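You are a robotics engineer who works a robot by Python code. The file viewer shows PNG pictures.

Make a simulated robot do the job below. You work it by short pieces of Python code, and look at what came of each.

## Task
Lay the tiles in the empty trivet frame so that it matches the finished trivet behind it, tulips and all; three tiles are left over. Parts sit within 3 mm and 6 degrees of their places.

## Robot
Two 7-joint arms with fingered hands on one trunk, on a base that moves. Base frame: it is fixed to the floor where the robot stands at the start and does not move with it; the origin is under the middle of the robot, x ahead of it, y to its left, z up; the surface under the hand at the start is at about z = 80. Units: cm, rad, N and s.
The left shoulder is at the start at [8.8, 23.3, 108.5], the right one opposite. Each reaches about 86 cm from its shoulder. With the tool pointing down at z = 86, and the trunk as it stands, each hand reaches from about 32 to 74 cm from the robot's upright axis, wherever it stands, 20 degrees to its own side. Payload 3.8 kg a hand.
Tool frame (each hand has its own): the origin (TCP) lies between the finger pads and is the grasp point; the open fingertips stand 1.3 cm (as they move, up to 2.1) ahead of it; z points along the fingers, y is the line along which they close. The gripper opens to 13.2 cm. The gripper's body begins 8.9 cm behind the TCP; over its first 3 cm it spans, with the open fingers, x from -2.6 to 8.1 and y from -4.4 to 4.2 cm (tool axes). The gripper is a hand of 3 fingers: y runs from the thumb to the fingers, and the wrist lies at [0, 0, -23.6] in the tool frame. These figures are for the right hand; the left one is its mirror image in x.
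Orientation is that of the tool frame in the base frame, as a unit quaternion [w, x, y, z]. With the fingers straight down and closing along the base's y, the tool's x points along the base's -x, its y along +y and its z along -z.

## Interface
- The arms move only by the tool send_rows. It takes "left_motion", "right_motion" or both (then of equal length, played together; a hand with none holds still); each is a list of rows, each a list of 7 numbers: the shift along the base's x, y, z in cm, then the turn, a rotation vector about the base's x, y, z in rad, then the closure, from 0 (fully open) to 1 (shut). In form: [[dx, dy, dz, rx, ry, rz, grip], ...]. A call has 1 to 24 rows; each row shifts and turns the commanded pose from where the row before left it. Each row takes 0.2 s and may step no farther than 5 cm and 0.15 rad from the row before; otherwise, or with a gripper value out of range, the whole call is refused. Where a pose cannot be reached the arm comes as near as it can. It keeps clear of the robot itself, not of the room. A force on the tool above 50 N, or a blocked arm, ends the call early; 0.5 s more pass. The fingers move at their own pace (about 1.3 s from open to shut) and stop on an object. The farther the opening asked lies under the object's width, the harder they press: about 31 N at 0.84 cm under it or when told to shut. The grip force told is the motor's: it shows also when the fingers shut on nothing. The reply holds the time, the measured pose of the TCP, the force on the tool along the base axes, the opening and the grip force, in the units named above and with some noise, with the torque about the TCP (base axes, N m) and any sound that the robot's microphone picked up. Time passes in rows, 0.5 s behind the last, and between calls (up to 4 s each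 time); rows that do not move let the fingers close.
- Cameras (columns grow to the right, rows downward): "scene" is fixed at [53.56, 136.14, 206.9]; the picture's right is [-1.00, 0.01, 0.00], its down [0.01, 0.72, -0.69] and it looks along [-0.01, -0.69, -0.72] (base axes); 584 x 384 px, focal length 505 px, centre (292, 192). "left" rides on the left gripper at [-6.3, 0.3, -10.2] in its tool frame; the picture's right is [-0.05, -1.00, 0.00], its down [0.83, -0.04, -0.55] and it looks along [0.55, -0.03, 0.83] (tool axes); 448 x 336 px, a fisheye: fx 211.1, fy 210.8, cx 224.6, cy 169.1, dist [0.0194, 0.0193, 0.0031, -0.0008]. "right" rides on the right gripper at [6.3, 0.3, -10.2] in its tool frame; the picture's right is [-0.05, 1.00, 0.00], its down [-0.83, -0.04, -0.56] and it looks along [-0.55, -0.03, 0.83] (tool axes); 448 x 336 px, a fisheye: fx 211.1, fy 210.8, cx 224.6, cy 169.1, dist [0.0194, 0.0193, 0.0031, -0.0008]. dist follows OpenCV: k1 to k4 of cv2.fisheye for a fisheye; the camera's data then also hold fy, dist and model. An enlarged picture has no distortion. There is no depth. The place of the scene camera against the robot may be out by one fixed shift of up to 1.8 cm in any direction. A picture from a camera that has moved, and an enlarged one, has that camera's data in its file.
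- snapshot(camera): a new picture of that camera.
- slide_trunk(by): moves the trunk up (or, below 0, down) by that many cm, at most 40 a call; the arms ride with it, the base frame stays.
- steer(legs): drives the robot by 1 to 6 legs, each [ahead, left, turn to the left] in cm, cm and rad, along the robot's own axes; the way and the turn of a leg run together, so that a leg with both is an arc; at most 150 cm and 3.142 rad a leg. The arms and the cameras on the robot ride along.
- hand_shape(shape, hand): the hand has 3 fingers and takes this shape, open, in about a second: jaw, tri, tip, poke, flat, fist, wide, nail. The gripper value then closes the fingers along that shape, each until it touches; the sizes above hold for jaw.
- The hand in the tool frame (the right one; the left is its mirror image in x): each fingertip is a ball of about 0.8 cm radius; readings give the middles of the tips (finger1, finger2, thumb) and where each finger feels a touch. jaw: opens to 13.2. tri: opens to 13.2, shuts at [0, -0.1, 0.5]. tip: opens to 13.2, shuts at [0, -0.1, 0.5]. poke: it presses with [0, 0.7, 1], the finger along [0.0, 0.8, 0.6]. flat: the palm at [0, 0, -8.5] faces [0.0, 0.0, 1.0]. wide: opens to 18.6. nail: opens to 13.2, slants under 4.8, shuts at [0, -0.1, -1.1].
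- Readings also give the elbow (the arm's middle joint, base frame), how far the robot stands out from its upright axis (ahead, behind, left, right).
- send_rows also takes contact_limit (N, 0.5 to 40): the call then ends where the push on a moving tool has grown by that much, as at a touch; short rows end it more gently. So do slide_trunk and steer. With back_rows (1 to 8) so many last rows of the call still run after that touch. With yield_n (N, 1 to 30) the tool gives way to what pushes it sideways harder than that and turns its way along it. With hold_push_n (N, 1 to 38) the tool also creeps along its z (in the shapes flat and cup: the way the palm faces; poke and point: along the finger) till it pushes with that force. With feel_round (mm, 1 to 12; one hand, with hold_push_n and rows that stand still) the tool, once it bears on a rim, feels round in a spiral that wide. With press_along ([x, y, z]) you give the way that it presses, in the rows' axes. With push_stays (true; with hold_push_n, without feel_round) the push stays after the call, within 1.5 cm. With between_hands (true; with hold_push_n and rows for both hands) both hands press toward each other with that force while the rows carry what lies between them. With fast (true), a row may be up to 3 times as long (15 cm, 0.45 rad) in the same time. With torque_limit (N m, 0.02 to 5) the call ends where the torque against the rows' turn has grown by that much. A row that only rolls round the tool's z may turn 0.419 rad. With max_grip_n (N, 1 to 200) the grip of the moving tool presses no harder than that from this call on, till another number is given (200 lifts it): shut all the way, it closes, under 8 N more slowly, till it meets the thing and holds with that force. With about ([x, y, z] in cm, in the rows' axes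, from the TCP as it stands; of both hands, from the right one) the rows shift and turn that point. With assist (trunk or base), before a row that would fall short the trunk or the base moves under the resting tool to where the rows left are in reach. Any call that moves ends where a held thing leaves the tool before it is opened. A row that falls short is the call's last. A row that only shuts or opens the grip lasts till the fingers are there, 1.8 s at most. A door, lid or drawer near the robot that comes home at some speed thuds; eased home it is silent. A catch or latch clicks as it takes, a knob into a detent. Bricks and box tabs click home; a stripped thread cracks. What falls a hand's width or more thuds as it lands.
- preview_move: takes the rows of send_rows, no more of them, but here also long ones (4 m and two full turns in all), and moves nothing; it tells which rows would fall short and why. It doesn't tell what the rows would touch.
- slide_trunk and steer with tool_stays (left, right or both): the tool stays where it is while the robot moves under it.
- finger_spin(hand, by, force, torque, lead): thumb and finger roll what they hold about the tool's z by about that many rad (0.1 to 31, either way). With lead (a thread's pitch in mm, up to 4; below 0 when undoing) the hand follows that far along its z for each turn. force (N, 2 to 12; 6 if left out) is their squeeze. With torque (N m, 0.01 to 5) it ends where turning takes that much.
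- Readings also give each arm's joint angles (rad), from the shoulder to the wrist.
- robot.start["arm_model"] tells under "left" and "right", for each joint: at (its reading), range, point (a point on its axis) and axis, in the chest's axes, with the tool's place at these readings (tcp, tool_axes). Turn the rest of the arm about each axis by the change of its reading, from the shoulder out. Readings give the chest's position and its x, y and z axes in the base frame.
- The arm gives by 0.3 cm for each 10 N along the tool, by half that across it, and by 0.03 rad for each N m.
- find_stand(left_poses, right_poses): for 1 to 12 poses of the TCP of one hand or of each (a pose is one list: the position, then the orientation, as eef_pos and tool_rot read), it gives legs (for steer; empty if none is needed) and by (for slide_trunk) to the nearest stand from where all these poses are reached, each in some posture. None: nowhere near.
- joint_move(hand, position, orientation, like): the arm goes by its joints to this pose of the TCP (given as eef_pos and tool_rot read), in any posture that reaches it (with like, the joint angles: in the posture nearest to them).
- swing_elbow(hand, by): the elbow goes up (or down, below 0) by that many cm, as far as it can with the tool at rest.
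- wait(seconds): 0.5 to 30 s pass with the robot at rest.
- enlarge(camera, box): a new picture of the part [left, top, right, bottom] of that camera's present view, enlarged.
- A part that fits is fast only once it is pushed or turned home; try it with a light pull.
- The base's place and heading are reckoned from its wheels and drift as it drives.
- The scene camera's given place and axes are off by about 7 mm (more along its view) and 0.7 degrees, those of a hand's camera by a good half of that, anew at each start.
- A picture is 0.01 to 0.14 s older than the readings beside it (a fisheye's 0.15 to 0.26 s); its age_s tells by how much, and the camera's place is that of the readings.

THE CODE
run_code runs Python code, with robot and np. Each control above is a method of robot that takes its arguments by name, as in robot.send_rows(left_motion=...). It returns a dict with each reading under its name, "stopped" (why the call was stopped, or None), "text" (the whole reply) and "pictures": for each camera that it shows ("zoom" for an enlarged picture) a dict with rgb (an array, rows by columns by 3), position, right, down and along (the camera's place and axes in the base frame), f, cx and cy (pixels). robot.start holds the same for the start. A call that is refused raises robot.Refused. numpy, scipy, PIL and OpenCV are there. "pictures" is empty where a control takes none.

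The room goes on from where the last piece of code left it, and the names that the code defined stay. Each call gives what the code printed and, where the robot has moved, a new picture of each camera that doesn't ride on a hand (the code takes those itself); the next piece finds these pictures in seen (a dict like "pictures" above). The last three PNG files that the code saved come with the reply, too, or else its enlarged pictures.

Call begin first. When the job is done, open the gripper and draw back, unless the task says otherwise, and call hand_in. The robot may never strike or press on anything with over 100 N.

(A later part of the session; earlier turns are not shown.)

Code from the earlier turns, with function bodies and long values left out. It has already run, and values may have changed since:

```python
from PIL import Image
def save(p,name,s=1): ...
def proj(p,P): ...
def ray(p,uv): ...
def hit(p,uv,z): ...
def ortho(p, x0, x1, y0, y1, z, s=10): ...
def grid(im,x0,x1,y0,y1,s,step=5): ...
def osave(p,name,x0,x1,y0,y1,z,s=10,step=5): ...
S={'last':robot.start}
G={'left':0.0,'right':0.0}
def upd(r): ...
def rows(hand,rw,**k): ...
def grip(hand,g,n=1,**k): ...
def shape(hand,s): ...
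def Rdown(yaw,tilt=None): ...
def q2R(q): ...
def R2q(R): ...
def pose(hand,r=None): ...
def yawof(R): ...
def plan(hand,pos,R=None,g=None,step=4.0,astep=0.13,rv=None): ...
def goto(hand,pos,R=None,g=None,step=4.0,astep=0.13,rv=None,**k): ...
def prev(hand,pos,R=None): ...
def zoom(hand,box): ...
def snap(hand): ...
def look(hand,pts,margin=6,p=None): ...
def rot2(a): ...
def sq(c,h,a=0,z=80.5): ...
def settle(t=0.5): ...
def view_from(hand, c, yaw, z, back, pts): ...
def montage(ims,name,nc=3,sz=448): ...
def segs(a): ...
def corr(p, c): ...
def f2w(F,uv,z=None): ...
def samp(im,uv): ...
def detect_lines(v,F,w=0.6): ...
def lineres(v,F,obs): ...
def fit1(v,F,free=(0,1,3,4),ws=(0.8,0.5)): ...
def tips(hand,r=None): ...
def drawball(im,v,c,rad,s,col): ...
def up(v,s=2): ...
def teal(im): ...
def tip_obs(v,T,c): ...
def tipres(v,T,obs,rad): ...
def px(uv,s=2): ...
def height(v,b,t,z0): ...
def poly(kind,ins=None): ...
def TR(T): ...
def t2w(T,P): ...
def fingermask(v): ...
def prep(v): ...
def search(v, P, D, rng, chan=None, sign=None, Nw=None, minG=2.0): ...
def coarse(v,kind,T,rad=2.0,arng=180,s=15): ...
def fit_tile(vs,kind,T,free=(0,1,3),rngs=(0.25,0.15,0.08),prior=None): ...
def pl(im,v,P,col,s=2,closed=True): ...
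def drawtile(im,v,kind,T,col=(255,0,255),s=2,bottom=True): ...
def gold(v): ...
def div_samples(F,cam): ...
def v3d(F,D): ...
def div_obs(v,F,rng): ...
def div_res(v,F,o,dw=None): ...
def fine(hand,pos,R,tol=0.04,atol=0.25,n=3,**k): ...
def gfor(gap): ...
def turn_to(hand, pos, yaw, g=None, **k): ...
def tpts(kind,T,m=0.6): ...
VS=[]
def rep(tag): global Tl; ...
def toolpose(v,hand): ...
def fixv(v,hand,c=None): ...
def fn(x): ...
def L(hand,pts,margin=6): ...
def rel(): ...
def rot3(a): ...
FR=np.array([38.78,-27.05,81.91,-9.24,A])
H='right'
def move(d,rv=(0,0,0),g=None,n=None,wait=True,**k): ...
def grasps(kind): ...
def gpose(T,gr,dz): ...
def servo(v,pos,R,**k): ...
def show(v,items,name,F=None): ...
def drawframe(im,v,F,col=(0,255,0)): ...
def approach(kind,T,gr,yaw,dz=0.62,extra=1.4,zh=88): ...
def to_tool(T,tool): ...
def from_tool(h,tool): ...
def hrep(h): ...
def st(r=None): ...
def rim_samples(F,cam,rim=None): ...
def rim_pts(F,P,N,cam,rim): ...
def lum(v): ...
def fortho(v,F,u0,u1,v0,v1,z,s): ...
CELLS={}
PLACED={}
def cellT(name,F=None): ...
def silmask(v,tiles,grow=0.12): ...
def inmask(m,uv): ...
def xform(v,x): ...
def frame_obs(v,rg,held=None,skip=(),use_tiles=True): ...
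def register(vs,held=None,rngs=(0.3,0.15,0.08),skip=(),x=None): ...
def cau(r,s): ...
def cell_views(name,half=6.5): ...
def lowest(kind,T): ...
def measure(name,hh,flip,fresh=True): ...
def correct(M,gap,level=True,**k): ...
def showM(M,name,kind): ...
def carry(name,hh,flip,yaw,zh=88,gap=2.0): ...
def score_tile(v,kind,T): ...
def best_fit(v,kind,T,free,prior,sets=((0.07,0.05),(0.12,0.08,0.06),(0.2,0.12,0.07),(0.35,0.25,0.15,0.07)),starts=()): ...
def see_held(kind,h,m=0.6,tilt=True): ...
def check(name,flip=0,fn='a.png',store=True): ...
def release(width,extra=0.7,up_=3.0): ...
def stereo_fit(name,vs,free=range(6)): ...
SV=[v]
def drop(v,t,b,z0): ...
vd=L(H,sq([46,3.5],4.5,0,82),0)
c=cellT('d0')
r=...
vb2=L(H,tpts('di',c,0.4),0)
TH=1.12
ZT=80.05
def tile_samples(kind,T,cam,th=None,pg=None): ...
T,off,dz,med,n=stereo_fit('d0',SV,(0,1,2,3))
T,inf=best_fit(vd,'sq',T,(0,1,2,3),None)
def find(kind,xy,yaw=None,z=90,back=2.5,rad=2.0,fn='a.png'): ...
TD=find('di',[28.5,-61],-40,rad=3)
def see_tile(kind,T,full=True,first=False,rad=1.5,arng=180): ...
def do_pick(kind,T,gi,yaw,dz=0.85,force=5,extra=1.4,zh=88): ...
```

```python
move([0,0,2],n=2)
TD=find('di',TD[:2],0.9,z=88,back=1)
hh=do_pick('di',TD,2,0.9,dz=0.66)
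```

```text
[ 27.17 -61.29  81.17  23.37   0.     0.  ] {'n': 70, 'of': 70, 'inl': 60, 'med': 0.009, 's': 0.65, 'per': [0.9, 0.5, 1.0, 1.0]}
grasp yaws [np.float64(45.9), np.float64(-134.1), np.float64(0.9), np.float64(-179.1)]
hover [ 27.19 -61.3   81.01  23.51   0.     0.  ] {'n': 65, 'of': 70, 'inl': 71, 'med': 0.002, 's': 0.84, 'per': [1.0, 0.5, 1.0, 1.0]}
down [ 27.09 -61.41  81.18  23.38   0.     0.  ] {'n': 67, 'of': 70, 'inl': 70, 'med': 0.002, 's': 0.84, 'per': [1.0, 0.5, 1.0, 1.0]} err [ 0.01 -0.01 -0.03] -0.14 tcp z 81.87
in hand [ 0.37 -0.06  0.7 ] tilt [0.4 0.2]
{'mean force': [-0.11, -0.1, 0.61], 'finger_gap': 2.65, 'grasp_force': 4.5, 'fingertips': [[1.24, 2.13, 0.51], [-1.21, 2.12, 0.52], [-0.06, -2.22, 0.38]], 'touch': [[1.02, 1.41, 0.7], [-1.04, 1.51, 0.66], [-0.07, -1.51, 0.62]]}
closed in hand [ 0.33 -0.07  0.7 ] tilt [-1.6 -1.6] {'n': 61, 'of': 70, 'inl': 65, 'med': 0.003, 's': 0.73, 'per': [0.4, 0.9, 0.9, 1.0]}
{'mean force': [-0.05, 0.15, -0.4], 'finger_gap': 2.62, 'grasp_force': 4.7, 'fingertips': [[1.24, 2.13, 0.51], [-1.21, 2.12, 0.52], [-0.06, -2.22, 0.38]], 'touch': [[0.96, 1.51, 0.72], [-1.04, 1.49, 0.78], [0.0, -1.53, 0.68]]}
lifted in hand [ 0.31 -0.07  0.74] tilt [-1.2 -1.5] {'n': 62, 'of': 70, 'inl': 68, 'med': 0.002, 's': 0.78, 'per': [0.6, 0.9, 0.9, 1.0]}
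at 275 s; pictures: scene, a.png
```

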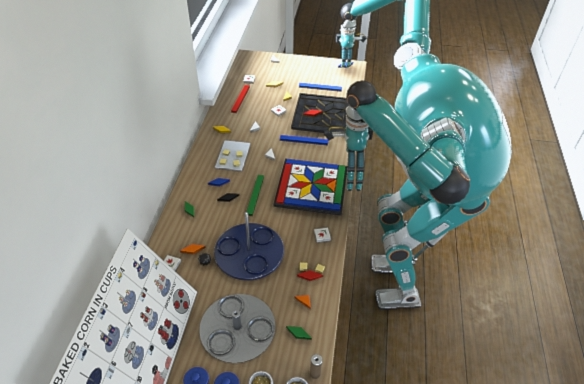

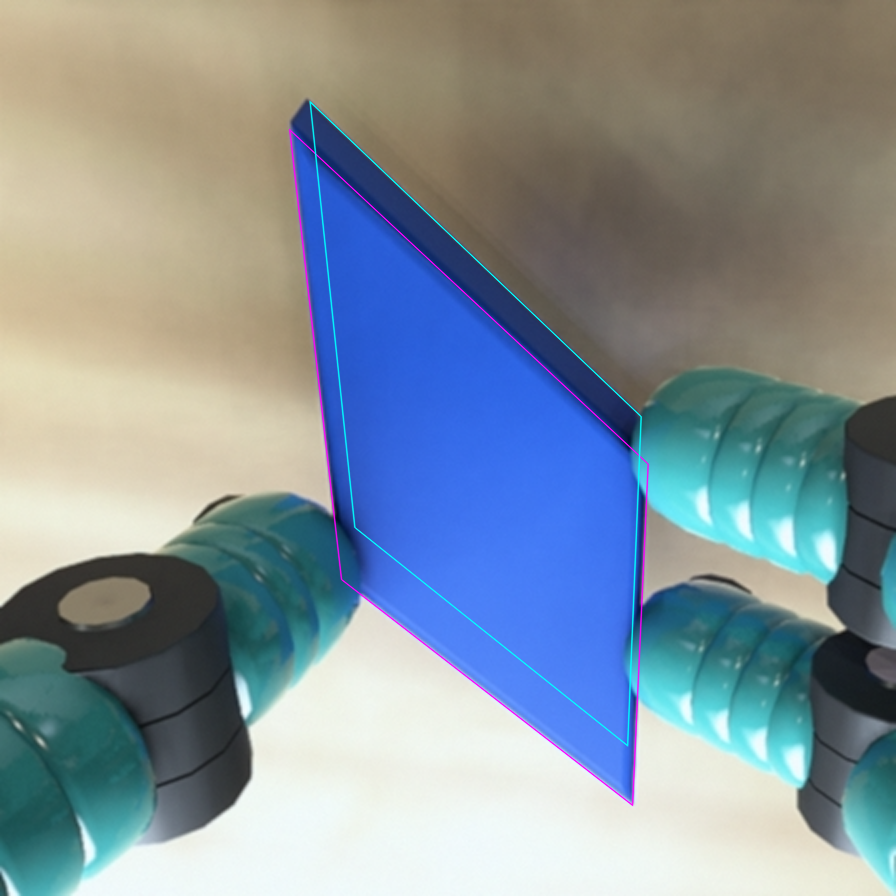

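```python
def flipfor(name,hh,yaw):
    kind=CELLS[name][0]; C=cellT(name); best=None
    for f in ((0,180) if kind in('di','bar') else (0,)):
        y=yawof(rot3(C[3]+f)@hh[1].T); d=abs((y-yaw+180)%360-180)
        if best is None or d<best[0]: best=(d,f)
    assert best[0]<15,best
    return best[1]
def align(name,hh,flip,gap=1.0,tol=0.05,atol=0.8,n=4,M=None):
    kind=CELLS[name][0]
    M=M or measure(name,hh,flip)
    for i in range(n):
        if M['inf']['s']<0.4 or M['fi']['inl']<0.6 or np.linalg.norm(M['h'][0]-hh[0])>0.3: showM(M,'a.png',kind); print(hrep(M['h']),M['inf']); raise Exception('poor fit')
        if np.linalg.norm(M['exy'])<tol and abs(M['ea'])<atol and M['c'][2]-FR[2]<gap+0.45: break
        g=gap+0.3 if abs(M['c'][2]-FR[2]-gap)<0.15 else gap
        r=correct(M,g,level=np.abs(M['T'][4:]).max()>3.5,contact_limit=2); M=measure(name,M['h'],flip)
    return M
def lower(name,M,flip,to=-0.35,lim=1.5):
    d=M['c'][2]-FR[2]-to
    rw=[[M['exy'][0]*0.8,M['exy'][1]*0.8,-0.2,0,0,np.radians(M['ea'])*0.8,G[H]]]+[[0,0,-0.1,0,0,0,G[H]]]*int(min(23,round((d-0.2)/0.1)))
    r=rows(H,rw,contact_limit=lim); settle(.6); print(st())
    M=measure(name,M['h'],flip); print(hrep(M['h']),M['inf']); showM(M,'b.png',CELLS[name][0]); return M
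def do_place(name,hh,yaw,zh=86.5,**k):
    f=flipfor(name,hh,yaw); carry(name,hh,f,yaw,zh=zh)
    if S['last']['right_finger_gap']<0.8: raise Exception('lost')
    M=align(name,hh,f,**k); return lower(name,M,f),f
M,f=do_place('d6',hh,80.8)
```

```text
err [0.12 0.09] yaw 0.18 tilt [-0.4  1.3] bottom over dividers 1.86..1.94 | tile 62 / 70 0.003 | frame {'div': 59, 'rim': 34, 'til': 36, 'med': 0.008, 'inl': 1.0} [ 0.   -0.1  -0.11 -0.05  0.05 -0.01]
 err [-0.04 -0.05] yaw 0.08 tilt [-0.   1.3] bottom over dividers 0.95..1.03 | tile 65 / 70 0.003 | frame {'div': 70, 'rim': 35, 'til': 52, 'med': 0.008, 'inl': 1.0} [-0.04 -0.04 -0.07 -0.03  0.   -0.  ]
 err [-0.05  0.  ] yaw -0.71 tilt [0.1 3.3] bottom over dividers 1.27..1.46 | tile 63 / 70 0.006 | frame {'div': 67, 'rim': 34, 'til': 49, 'med': 0.007, 'inl': 0.99} [-0.04 -0.01 -0.07 -0.05  0.   -0.01]
 err [0.09 0.09] yaw 0.04 tilt [0.  3.6] bottom over dividers 0.90..1.10 | tile 64 / 70 0.003 | frame {'div': 62, 'rim': 32, 'til': 54, 'med': 0.009, 'inl': 1.0} [-0.03  0.04 -0.11 -0.07  0.01  0.04]
 err [ 0.35 -0.37] yaw 0.08 tilt [-0.2  0.6] bottom over dividers 1.22..1.25 | tile 29 / 70 0.003 | frame {'div': 62, 'rim': 35, 'til': 33, 'med': 0.008, 'inl': 1.0} [-0.09  0.01 -0.08  0.    0.   -0.05]
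STOPPED: stopped in row 1 (right hand): the held thing left the tool; the commanded pose is now the measured one
{'mean force': [0.03, 0.12, -0.08], 'finger_gap': 0.01, 'grasp_force': 4.6, 'fingertips': [[1.16, 0.44, 0.39], [-1.19, 0.48, 0.51], [-0.06, -0.39, 0.26]]}
 err [ 0.39 -0.28] yaw -0.00 tilt [-2.1 -2.1] bottom over dividers 1.32..1.67 | tile 37 / 70 0.005 | frame {'div': 63, 'rim': 36, 'til': 24, 'med': 0.008, 'inl': 1.0} [-0.09  0.01 -0.09 -0.    0.   -0.04]
in hand [0.15 0.39 0.4 ] tilt [-2.8 -1. ] {'n': 34, 'of': 70, 'inl': 37, 'med': 0.005, 's': 0.39, 'per': [0.6, 0.4, 0.8, 0.0]}
at 287 s; pictures: scene, b.png
```

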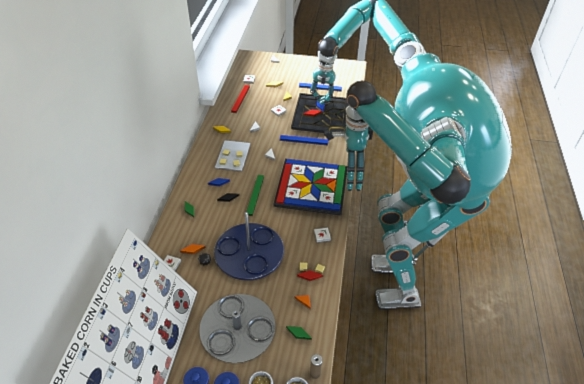

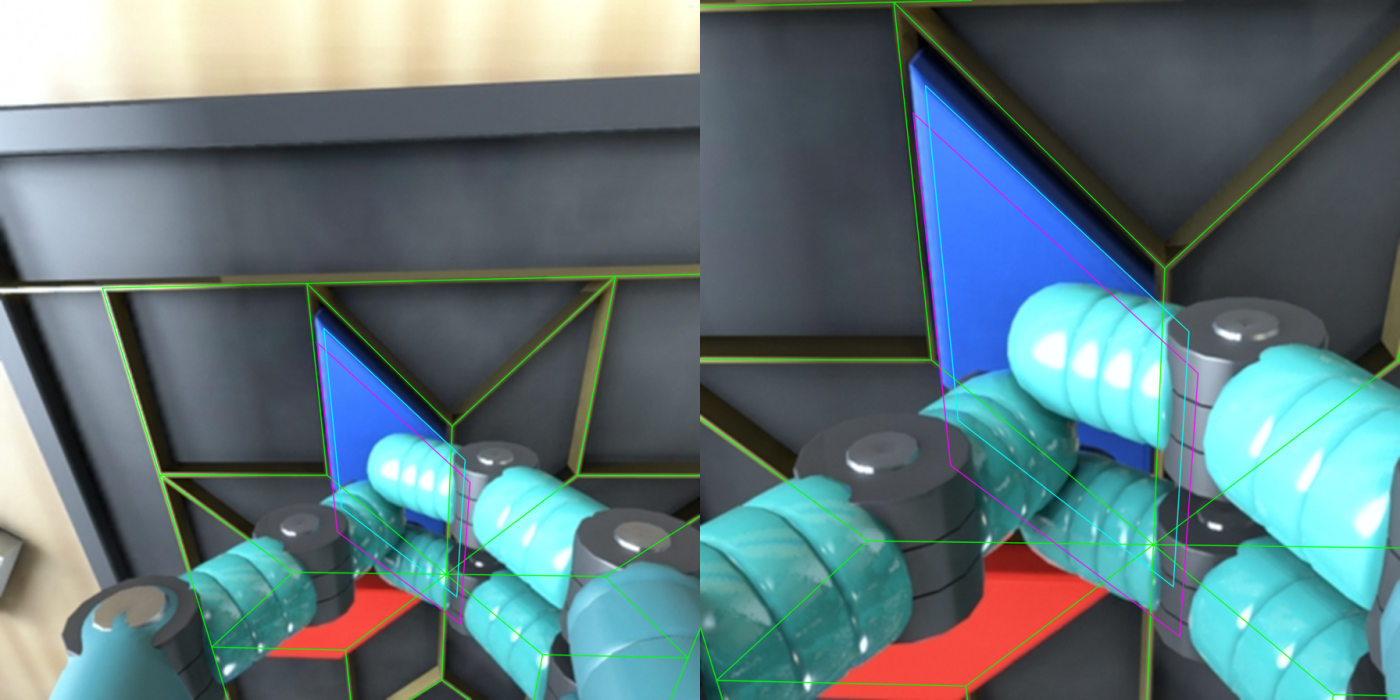

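```python
def regview(name,pts=None):
    c=cellT(name); kind=CELLS[name][0]; old=PLACED.pop(name,None)
    vv=L(H,tpts(kind,c,0.7) if pts is None else pts); x,fi=register(cell_views(name),None,skip=(name,))
    if old is not None: PLACED[name]=old
    if fi['inl']<0.7 or np.abs(x[:2]).max()>0.3: print('register',x.round(2),fi)
    return xform(vv,x)
def verify(name,yaws,z=86.5,back=3,fn='a.png'):
    kind=CELLS[name][0]; PLACED.pop(name,None); c=cellT(name); vs=[]
    for yw in yaws:
        R=Rdown(yw); turn_to(H,np.r_[c[:2],z]+R[:,0]*back,yw,g=0.25); settle(.6); vs.append(regview(name))
    T6,off6,dz6,med6,n6=stereo_fit(name,vs); T,off,dz,med,n=stereo_fit(name,vs,(0,1,2,3))
    print(name,'off',off.round(2),'dz %.2f med %.3f n %d'%(dz,med,n),'| free: dz %.2f'%dz6,'tilt',T6[4:].round(1),'med %.3f'%med6)
    if abs(dz)<0.15: PLACED[name]=stereo_fit(name,vs,(0,1,3))[1]
    else: print('NOT SEATED?')
    ims=[up(q) for q in vs]; ims2=[drawtile(up(q),q,kind,T,bottom=False) for q in vs]
    montage(ims+ims2,fn,len(vs),600); return vs
move([0,0,2.5],n=3)
vs=verify('d6',[80.8,-9])
```

```text
d6 off [-0.06  0.15  0.21] dz -0.00 med 0.007 n 118 | free: dz 0.02 tilt [-0.9  1.9] med 0.007
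at 294 s; pictures: scene, a.png
```

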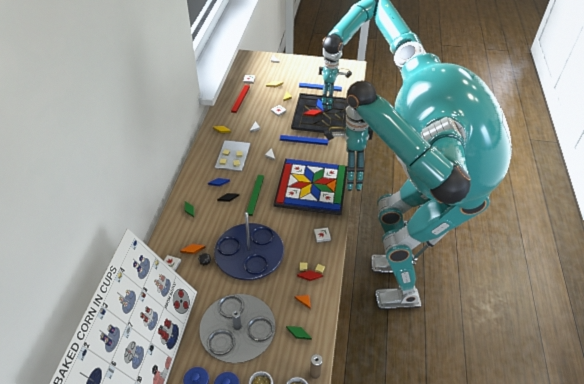

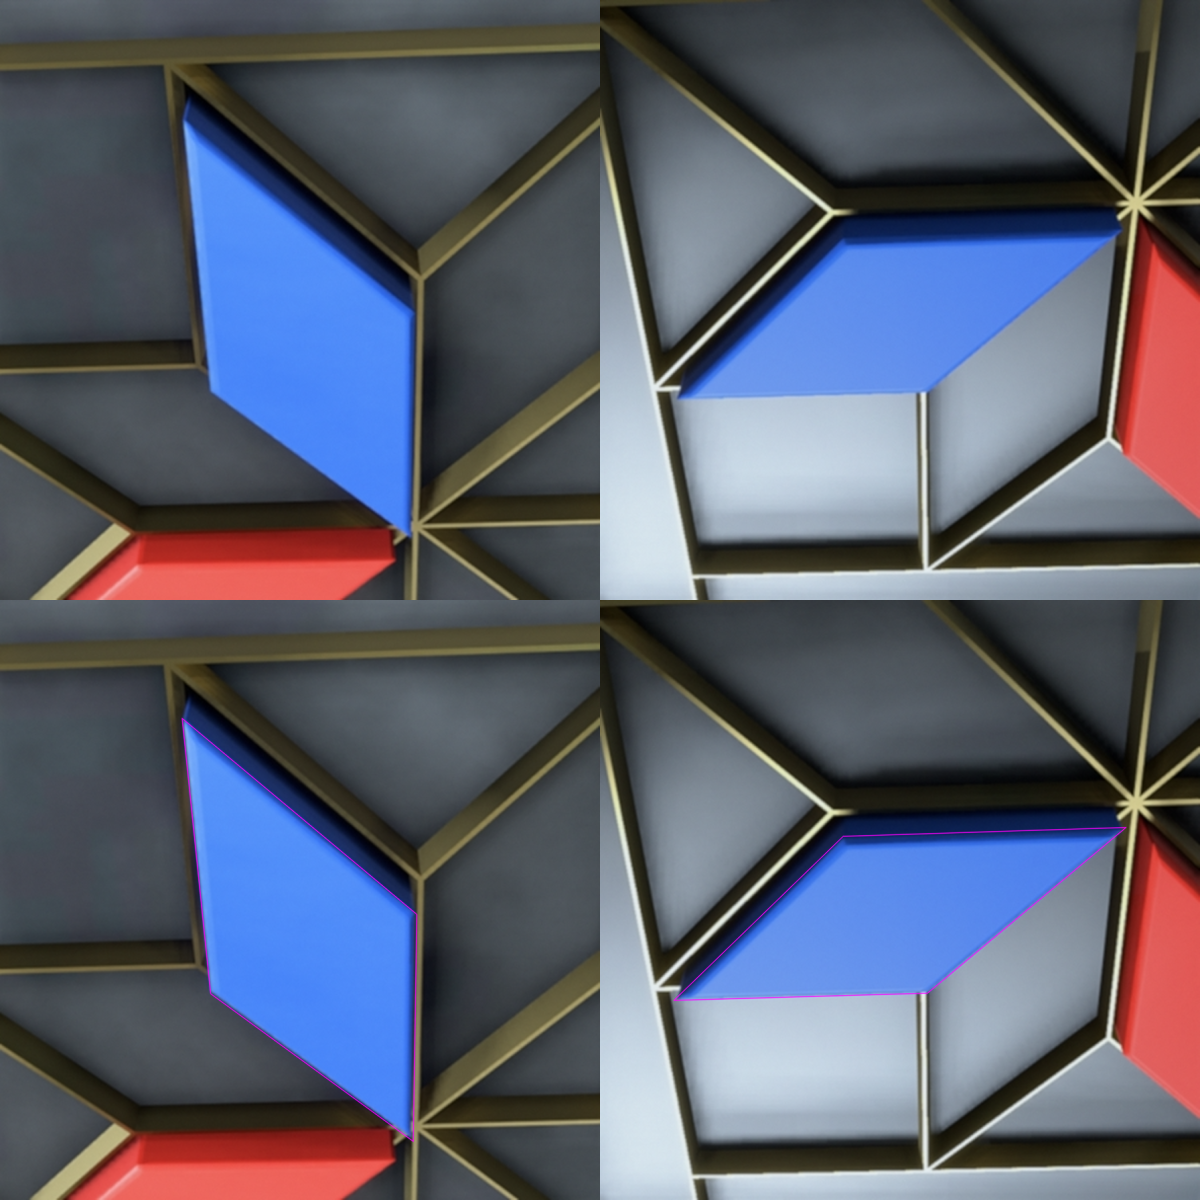

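```python
def bloom(v,T):
    # turn the fitted yaw so that the bloom is at local 45 degrees
    im=np.asarray(v['rgb']).astype(float); red=im[...,0]-im[...,1]; sc=[]
    for k in range(4):
        T2=T.copy(); T2[3]+=90*k; P=np.array([[0.55+i,0.55+j,0.05] for i in(-.2,0,.2) for j in(-.2,0,.2)]); sc.append(np.nanmean(samp(red,proj(v,t2w(T2,P)))))
    T=T.copy(); T[3]=(T[3]+90*int(np.argmax(sc))+180)%360-180; print('bloom scores',np.round(sc),'tile yaw',round(T[3],1)); return T
goto(H,pose(H)[0]+[0,0,2])
TD=np.array([56.85,-29.6,ZT+TH,42.6,0,0])
hh=do_pick('sq',TD,3,-47.4,dz=0.52)
```

```text
hover [ 56.81 -29.65  81.21  42.48   0.     0.  ] {'n': 75, 'of': 75, 'inl': 79, 'med': 0.005, 's': 0.86, 'per': [1.0, 0.9, 1.0, 1.0]}
down [ 56.89 -29.65  81.04  42.64   0.     0.  ] {'n': 60, 'of': 75, 'inl': 66, 'med': 0.006, 's': 0.66, 'per': [0.5, 0.7, 1.0, 1.0]} err [ 0.08 -0.05  0.02] 0.07 tcp z 81.54
in hand [-0.09 -0.03  0.5 ] tilt [-0.3 -0.2]
{'mean force': [0.23, 0.07, -0.02], 'finger_gap': 4.05, 'grasp_force': 4.8, 'fingertips': [[1.23, 2.78, 0.56], [-1.2, 2.88, 0.53], [0.04, -3.03, 0.46]], 'touch': [[1.22, 2.18, 0.52], [-1.24, 2.21, 0.55], [0.03, -2.36, 0.4]]}
closed in hand [ 0.04 -0.08  0.31] tilt [-0.3 -1.1] {'n': 60, 'of': 75, 'inl': 59, 'med': 0.006, 's': 0.58, 'per': [0.8, 0.7, 1.0, 0.3]}
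{'mean force': [0.24, 0.25, -0.45], 'finger_gap': 4.05, 'grasp_force': 5.4, 'fingertips': [[1.23, 2.78, 0.56], [-1.2, 2.88, 0.53], [0.04, -3.03, 0.46]], 'touch': [[1.19, 2.16, 0.52], [-1.19, 2.17, 0.5], [-0.01, -2.2, 0.34]]}
lifted in hand [ 0.09 -0.03  0.15] tilt [-2.8 -0. ] {'n': 56, 'of': 75, 'inl': 61, 'med': 0.003, 's': 0.63, 'per': [0.9, 0.6, 1.0, 0.1]}
at 303 s; pictures: scene, a.png
```

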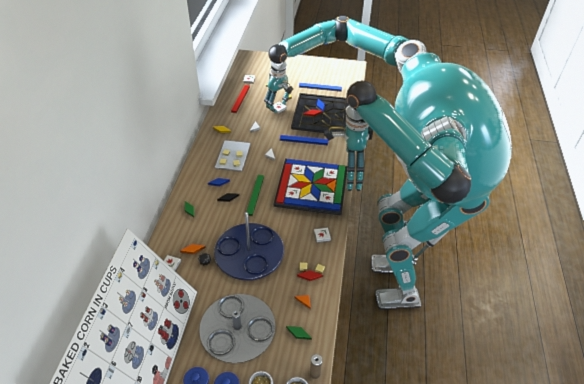

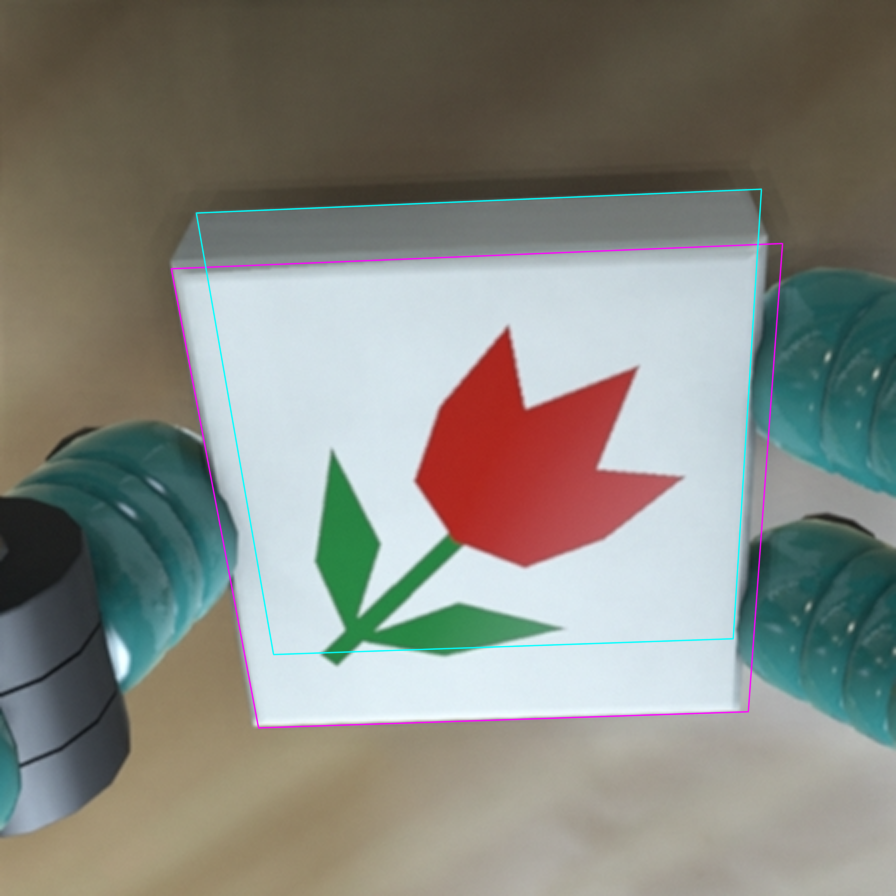

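```python
def tile_samples(kind,T,cam,th=None,pg=None):
    th=TH if th is None else th
    pg=poly(kind) if pg is None else pg; cl=(np.asarray(cam)-T[:3])@TR(T); P=[];D=[];W=[];N=[]
    for i in range(len(pg)):
        a,b=pg[i],pg[(i+1)%len(pg)]; Ln=np.linalg.norm(b-a); d=(b-a)/Ln; n=np.array([d[1],-d[0]])
        m=int(min(30,max(6,Ln/0.3)))
        for t in np.linspace(0.3,Ln-0.3,m):
            q=a+d*t; s=(cl[:2]-q)@n/cl[2]
            if s<=0.0: 
                P.append([*q,-0.05] if s>-1 else [*(q-0.11*n),0.06]);D.append([*d,0]);W.append(1);N.append(i)
            else:
                P.append([*q,-th]);D.append([*d,0]);W.append(0.7);N.append(i)
                if s>0.15: P.append([*(q-0.008*n),-0.042]);D.append([*d,0]);W.append(0.5);N.append(i)
    if kind=='sq' and PRINT:
        for a,b in PRINT:
            d=(b-a)/np.linalg.norm(b-a)
            for t in (0.35,0.65): P.append([*(a+(b-a)*t),0.065]);D.append([*d,0]);W.append(1.2);N.append(len(pg))
    return np.array(P),np.array(D),np.array(W),np.array(N)
PRINT=[]
vA=VS[0]; TA,inf=best_fit(vA,'sq',np.array([56.96,-29.6,81.25,42.9,0,0]),(0,1,2,3),None); print(TA.round(2),inf)
def loc(v,T,uv): return (hit(v,px(uv),T[2]+0.065)[:,:2]-T[:2])@rot2(T[3])
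Bp=loc(vA,TA,[(416,478),(486,442),(570,470),(650,530),(563,545),(602,638),(496,607),(487,682),(419,614),(383,545)])
L1=loc(vA,TA,[(295,364),(385,336),(526,363),(410,405),(312,376)]); L2=loc(vA,TA,[(281,379),(265,464),(307,583),(336,482),(293,392)])
print((Bp@rot2(45)).round(2),(L1@rot2(45)).round(2),(L2@rot2(45)).round(2))
Image.fromarray(drawtile(up(vA),vA,'sq',TA)).save('a.png')
```

```text
[ 57.05 -29.52  81.29  42.91   0.     0.  ] {'n': 75, 'of': 75, 'inl': 75, 'med': 0.003, 's': 0.93, 'per': [1.0, 0.9, 1.0, 1.0]}
[[-0.34  0.02]
 [-0.14  0.63]
 [ 0.52  0.91]
 [ 1.38  0.98]
 [ 0.95  0.4 ]
 [ 1.82  0.  ]
 [ 0.95 -0.4 ]
 [ 1.4  -0.98]
 [ 0.52 -0.89]
 [-0.14 -0.61]] [[-1.67  0.09]
 [-1.31  0.73]
 [-0.36  1.31]
 [-0.79  0.45]
 [-1.51  0.1 ]] [[-1.67 -0.08]
 [-1.31 -0.72]
 [-0.37 -1.31]
 [-0.79 -0.45]
 [-1.53 -0.1 ]]
at 303 s; pictures: a.png
```

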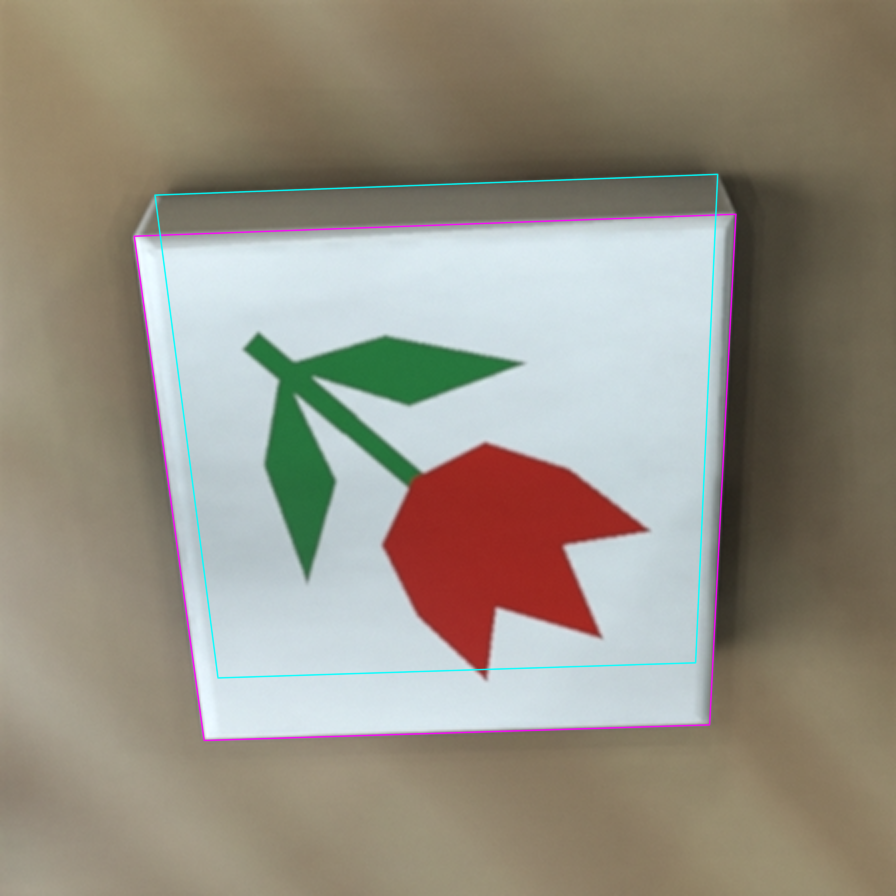

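```python
def mk(pts): 
    out=[]
    for sg in(1,-1):
        q=(np.array(pts)*[1,sg])@rot2(45).T; out+=[(q[i],q[i+1]) for i in range(len(q)-1)]
    return out
PRINT=mk([(-0.38,0),(-0.14,0.62),(0.52,0.90),(1.39,0.98),(0.95,0.40),(1.82,0)])+mk([(-1.67,0.085),(-1.31,0.725),(-0.365,1.31),(-0.79,0.45),(-1.52,0.1)])
def see_held(kind,h,m=0.6,tilt=True):
    T=from_tool(h,pose(H)); v=L(H,tpts(kind,T,m)); T=from_tool(h,v['tool'])
    st_=[from_tool((h[0]+[0,dy,0],h[1]),v['tool']) for dy in(-0.12,0.12)] if S.get('wide') else []
    T,inf=best_fit(v,kind,T,(0,1,2,3,4,5) if tilt else (0,1,2,3),[0,0,0.2,0,0.02,0.02],starts=st_)
    return T,inf,v,to_tool(T,v['tool'])
hh=(np.array([-0.09,-0.15,0.5]),Rdown(0).T@rot3(-270))
S['wide']=True; T,inf,v,hh=see_held('sq',hh); S['wide']=False; print(hrep(hh),inf); show(v,[('sq',T)],'a.png')
def align(name,hh,flip,gap=1.0,tol=0.07,atol=0.8,n=3,M=None):
    kind=CELLS[name][0]
    M=M or measure(name,hh,flip)
    for i in range(n+1):
        if M['inf']['s']<0.4 or M['fi']['inl']<0.6 or np.linalg.norm(M['h'][0]-hh[0])>0.3 or S['last']['right_finger_gap']<0.8: showM(M,'a.png',kind); print(hrep(M['h']),M['inf']); raise Exception('poor fit')
        if i==n or (np.linalg.norm(M['exy'])<tol and abs(M['ea'])<atol and M['c'][2]-FR[2]<gap+0.45): break
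        g=gap+0.3 if abs(M['c'][2]-FR[2]-gap)<0.15 else gap
        r=correct(M,g,level=np.abs(M['T'][4:]).max()>3.5,contact_limit=2); M=measure(name,M['h'],flip)
    return M
if inf['s']>0.6: M,f=do_place('s0',hh,-99.2)
```

```text
in hand [ 0.05 -0.09  0.31] tilt [-0.4 -1.1] {'n': 89, 'of': 111, 'inl': 91, 'med': 0.005, 's': 0.64, 'per': [0.5, 0.5, 1.0, 0.1, 1.0]}
goto err [-0.14  0.15  0.23] 0.28
 err [-0.15 -0.1 ] yaw 0.58 tilt [-0.  -0.7] bottom over dividers 2.04..2.10 | tile 95 / 111 0.003 | frame {'div': 52, 'rim': 14, 'til': 54, 'med': 0.007, 'inl': 1.0} [ 0.07  0.08 -0.05  0.05 -0.04 -0.13]
 err [ 0.   -0.09] yaw 0.05 tilt [-0.  -0.7] bottom over dividers 1.01..1.07 | tile 95 / 111 0.003 | frame {'div': 60, 'rim': 16, 'til': 61, 'med': 0.007, 'inl': 0.99} [ 0.06  0.05 -0.    0.04  0.02 -0.14]
 err [-0.    0.02] yaw 0.05 tilt [-0.1 -0.7] bottom over dividers 1.21..1.27 | tile 95 / 111 0.003 | frame {'div': 58, 'rim': 14, 'til': 57, 'med': 0.007, 'inl': 1.0} [ 0.05  0.05 -0.05  0.06  0.01 -0.11]
STOPPED: stopped in row 15 (right hand): the force on the tool changed by as much as was asked; the commanded pose now lies on the row's line, as far along as the tool got
{'mean force': [0.1, -0.21, 0.72], 'finger_gap': 4.05, 'grasp_force': 4.7, 'fingertips': [[1.23, 2.78, 0.56], [-1.2, 2.88, 0.53], [0.04, -3.03, 0.46]], 'touch': [[1.15, 2.27, 0.67], [-1.2, 2.19, 0.54], [0.02, -2.31, 0.46]]}
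 err [0.01 0.01] yaw 0.04 tilt [-0.  -0.8] bottom over dividers -0.30..-0.23 | tile 99 / 111 0.006 | frame {'div': 59, 'rim': 15, 'til': 75, 'med': 0.008, 'inl': 0.99} [ 0.05  0.05 -0.1  -0.03 -0.01 -0.14]
in hand [ 0.08 -0.09  0.25] tilt [-0.3 -0.4] {'n': 93, 'of': 111, 'inl': 99, 'med': 0.006, 's': 0.68, 'per': [0.6, 0.5, 1.0, 0.4, 1.0]}
at 314 s; pictures: scene, a.png, b.png
```

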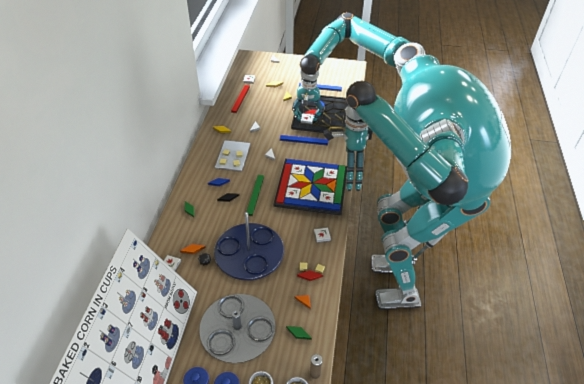

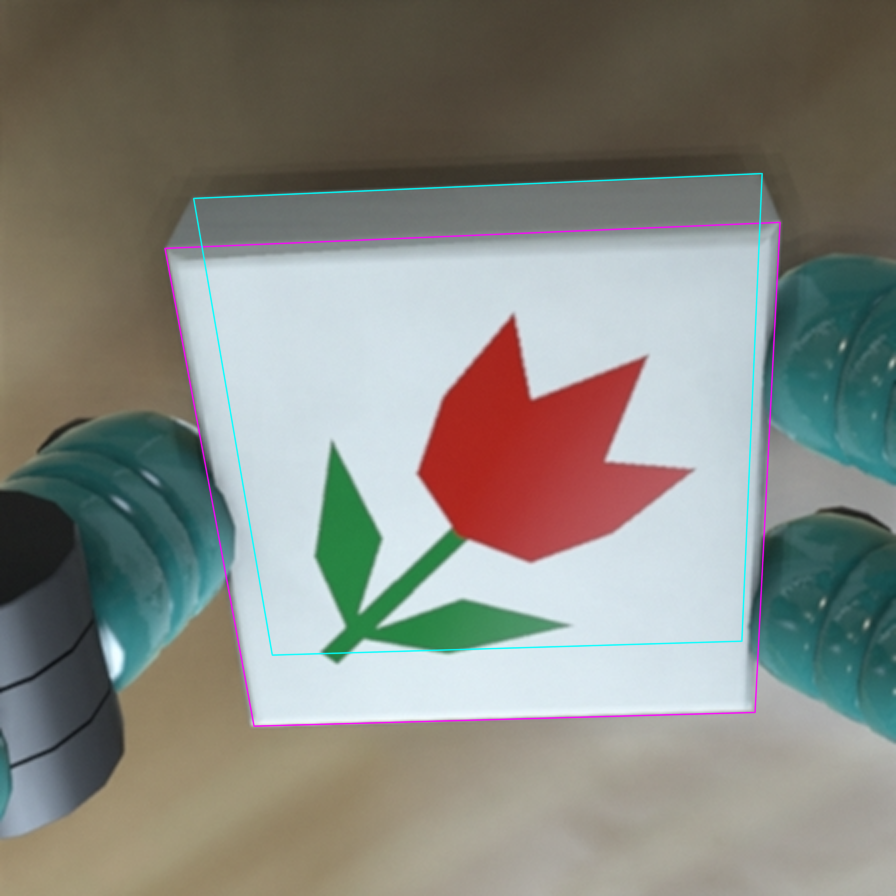

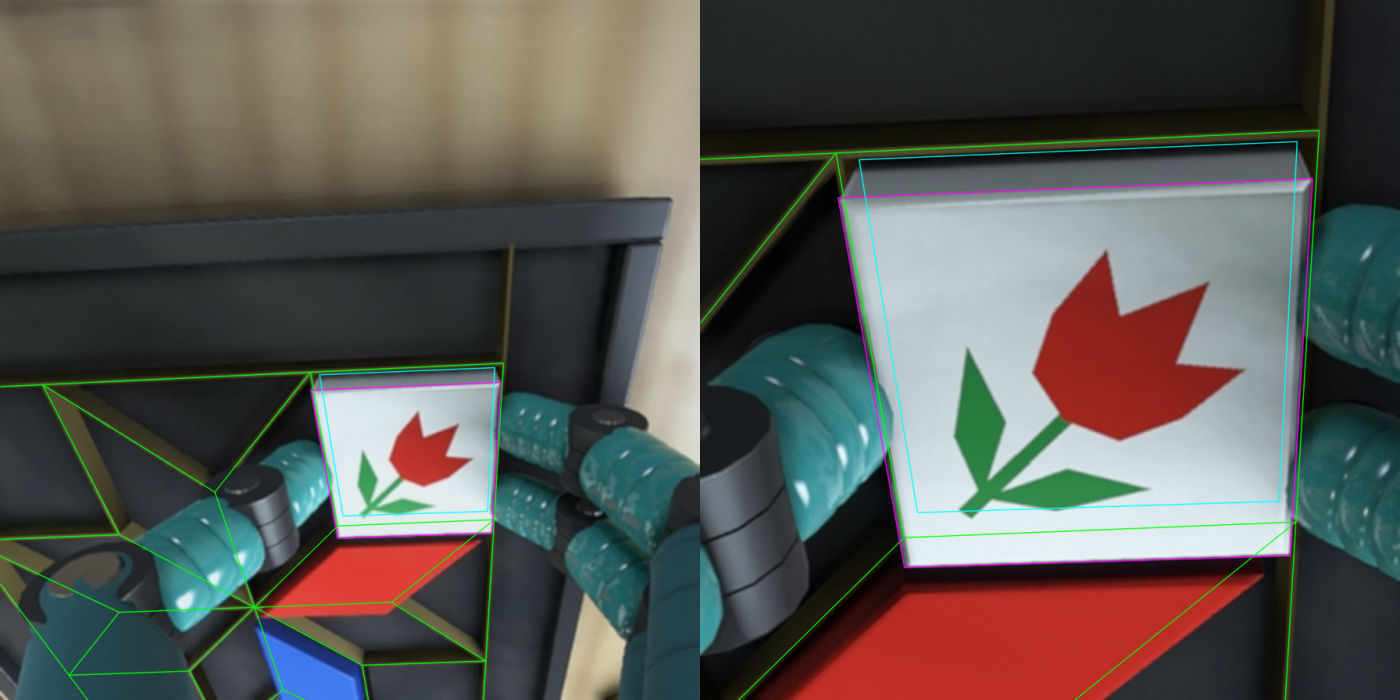

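```python
release(4.5,0.6); vs=verify('s0',[-99,-20],fn='a.png')
goto(H,pose(H)[0]+[0,0,4])
turn_to(H,[58,-50,95],-10,g=0.25); settle(.6)
p1=fixv(dict(snap(H),tool=pose(H)),H); save(p1,'b.png',2)
goto(H,[56,-34,103],Rdown(-10)); settle(.6)
p2=fixv(dict(snap(H),tool=pose(H)),H); save(p2,'c.png',2)
```

```text
{'mean force': [-0.16, 0.07, 0.15], 'finger_gap': 4.96, 'grasp_force': 0.1, 'fingertips': [[1.11, 3.36, 0.54], [-1.18, 3.29, 0.51], [-0.04, -3.35, 0.37]]}
s0 off [-0.04 -0.03 -0.05] dz -0.05 med 0.009 n 198 | free: dz -0.06 tilt [-0.7  0.5] med 0.009
at 328 s; pictures: scene, a.png, b.png, c.png
```

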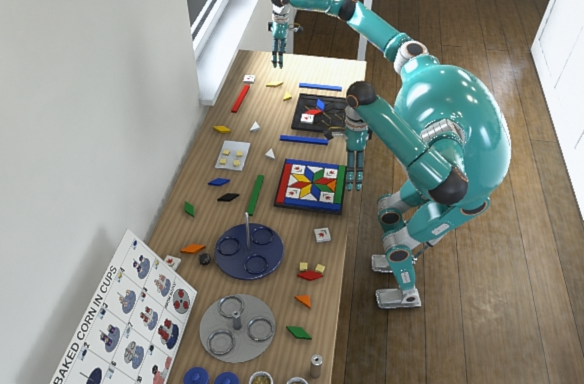

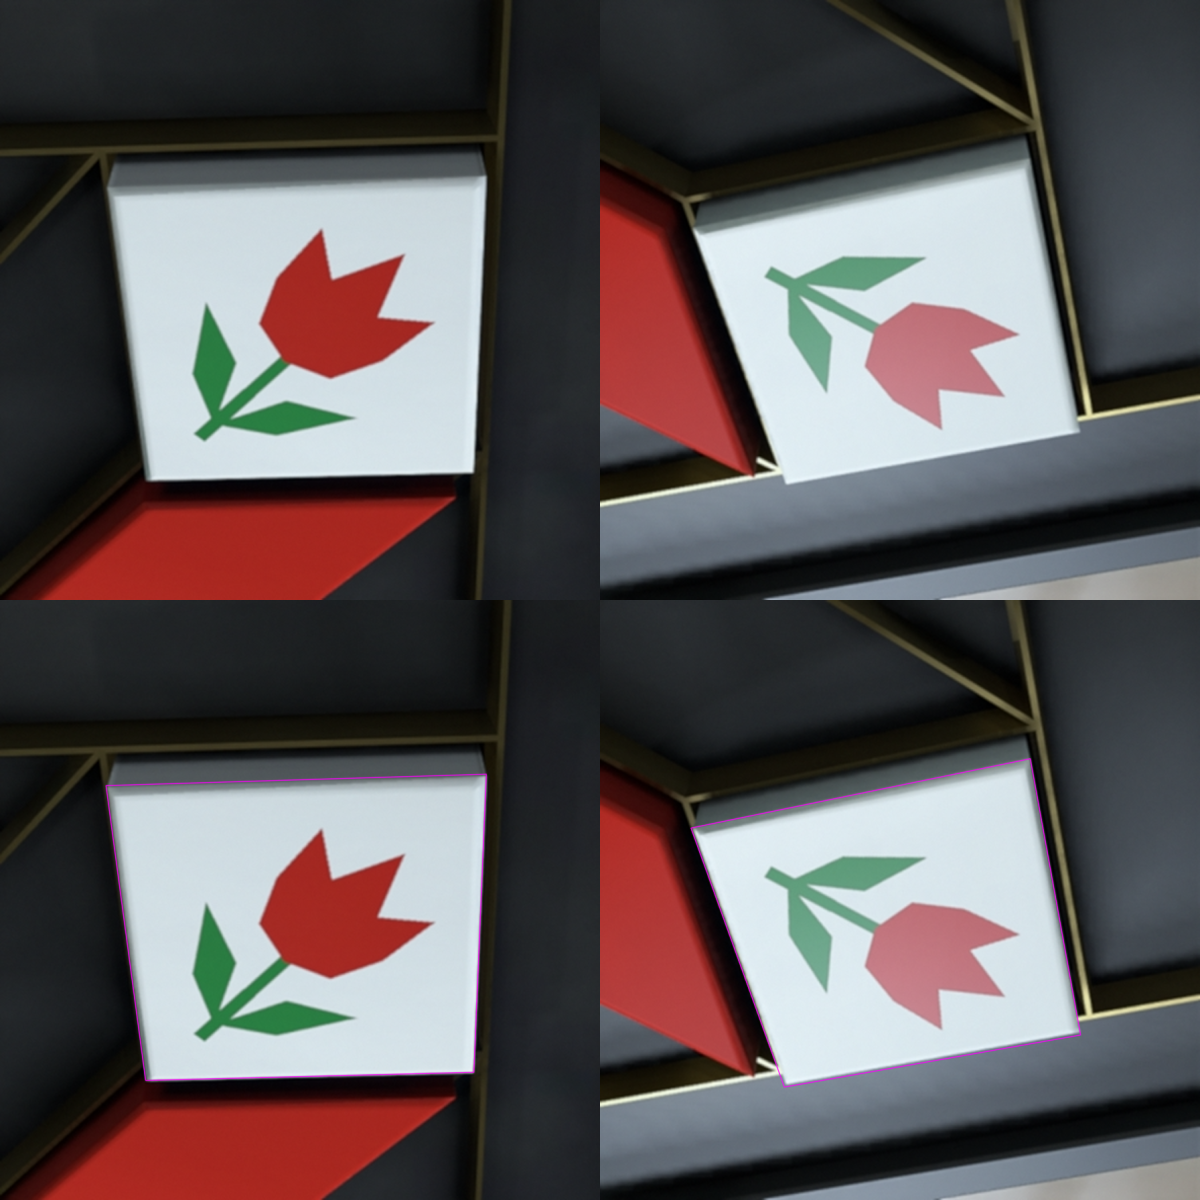

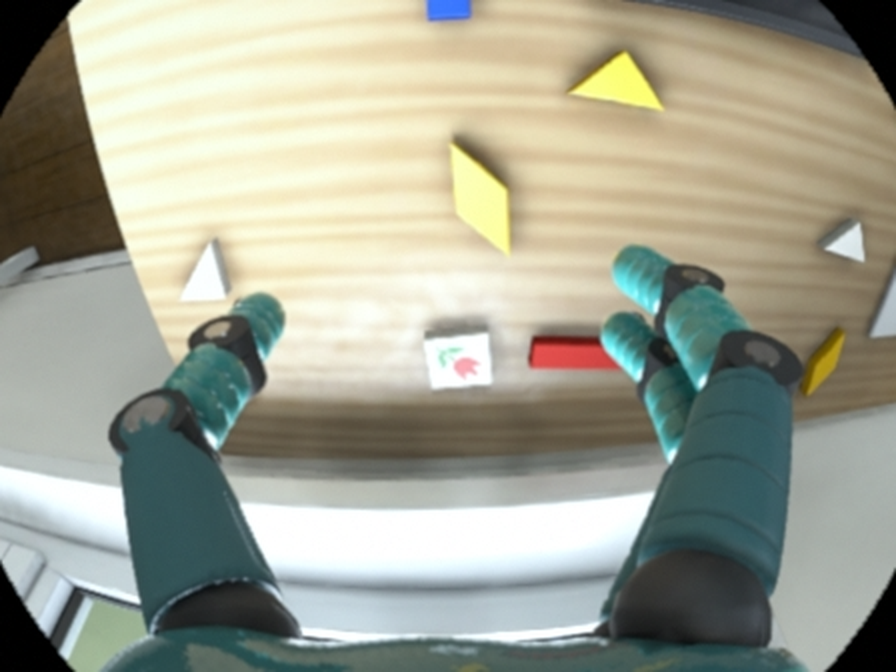

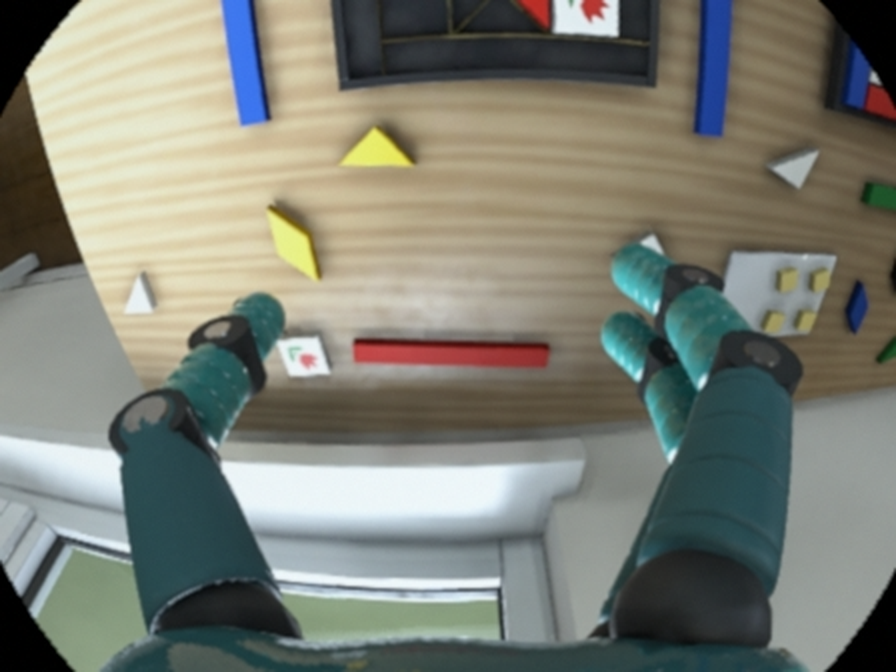

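```python
def tri(*obs):
    Am=np.zeros((3,3)); b=np.zeros(3)
    for p,uv in obs:
        d=ray(p,np.array(uv,float)); Mx=np.eye(3)-np.outer(d,d); Am+=Mx; b+=Mx@p['position']
    return np.linalg.solve(Am,b)
ps=seen['scene']
print('sill corner',tri((p2,px((585,459))),(ps,(213,100))).round(1))
for z in (84,86,88,90,92): print(z,hit(p1,px((450,508)),z).round(1),hit(p2,px((300,462)),z).round(1),hit(p2,px((585,459)),z).round(1))
print('table back',hit(p1,px((450,456)),80).round(1),hit(p2,px((700,415)),80).round(1))
for nm,uv in dict(tulip=(304,356),tri=(140,300),yd=(293,242),bar=(451,355),tri2=(796,166)).items(): print(nm,hit(p2,px(uv),81.2).round(1))
print('yd2',hit(p1,px((825,363)),81.2).round(1),'tri3',hit(p1,px((846,244)),81.2).round(1))
for P in ([69.5,-52,81.6],[72,-38,81.6],[79,-19,81.6],[59,-67,81.6]):
    print(P,prev(H,P,Rdown(-10)).split('\n')[0])
    print(robot.find_stand(right_poses=[list(P)+R2q(Rdown(-10)),[39,-27,83]+R2q(Rdown(-10))])['text'])
z=robot.enlarge(camera='scene',box=[330,130,460,330])['pictures']['zoom']; save(z,'a.png',2)
```

```text
sill corner [ 82.3 -26.9  88.7]
84 [ 83.6 -55.4  84. ] [ 81.9 -57.   84. ] [ 87.8 -25.7  84. ]
86 [ 80.7 -54.8  86. ] [ 79.8 -55.4  86. ] [ 85.2 -26.1  86. ]
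88 [ 77.7 -54.2  88. ] [ 77.6 -53.7  88. ] [ 82.6 -26.6  88. ]
90 [ 74.8 -53.6  90. ] [ 75.4 -52.   90. ] [ 80.  -27.1  90. ]
92 [ 71.8 -52.9  92. ] [ 73.2 -50.4  92. ] [ 77.4 -27.6  92. ]
table back [ 81.1 -54.9  80. ] [89.2 -9.5 80. ]
tulip [ 69.9 -51.7  81.2]
tri [ 59.5 -67.5  81.2]
yd [ 58.6 -48.1  81.2]
bar [ 72.7 -37.6  81.2]
tri2 [59.1 -3.1 81.2]
yd2 [ 78.3 -17.3  81.2] tri3 [ 65.7 -19.1  81.2]
[69.5, -52, 81.6] right hand would fall short: row 1 (row 1: the arm is stretched; short by 7.4 cm and 0.0 rad; no clear posture reaches the last pose from here; it does with the base 7.1 cm ahead and -7.1 to the left; it does with the tool turned by [-0.087, -0.524, 0.0] rad about the base axes; with assist the robot looks for a place from which the rows are in reach)
legs: [[7.5, -22.5, 0.0], [0.0, 0.0, 0.262]]
by: -10.0
[72, -38, 81.6] right hand would fall short: row 1 (row 1: the arm is stretched; short by 3.9 cm and 0.0 rad; no clear posture reaches the last pose from here; it does with the base 10.0 cm ahead and 0.0 to the left; it does with the tool turned by [0.297, -0.436, 0.0] rad about the base axes; with assist the robot looks for a place from which the rows are in reach)
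legs: [[7.5, -22.5, 0.0], [0.0, 0.0, 0.262]]
by: -10.0
[79, -19, 81.6] right hand would fall short: row 1 (row 1: the arm is stretched; short by 12.0 cm and 0.0 rad; no clear posture reaches the last pose from here; it does with the base 20.0 cm ahead and 0.0 to the left; with assist the robot looks for a place from which the rows are in reach)
legs: [[22.5, 22.5, 0.0]]
by: 0.0
[59, -67, 81.6] right hand would fall short: row 1 (row 1: the arm is stretched; short by 6.6 cm and 0.0 rad; no clear posture reaches the last pose from here; it does with the base 7.1 cm ahead and -7.1 to the left; it does with the tool turned by [-0.087, -0.524, 0.0] rad about the base axes; with assist the robot looks for a place from which the rows are in reach)
legs: [[7.5, -22.5, 0.0]]
by: 0.0
at 328 s; pictures: scene, a.png
```

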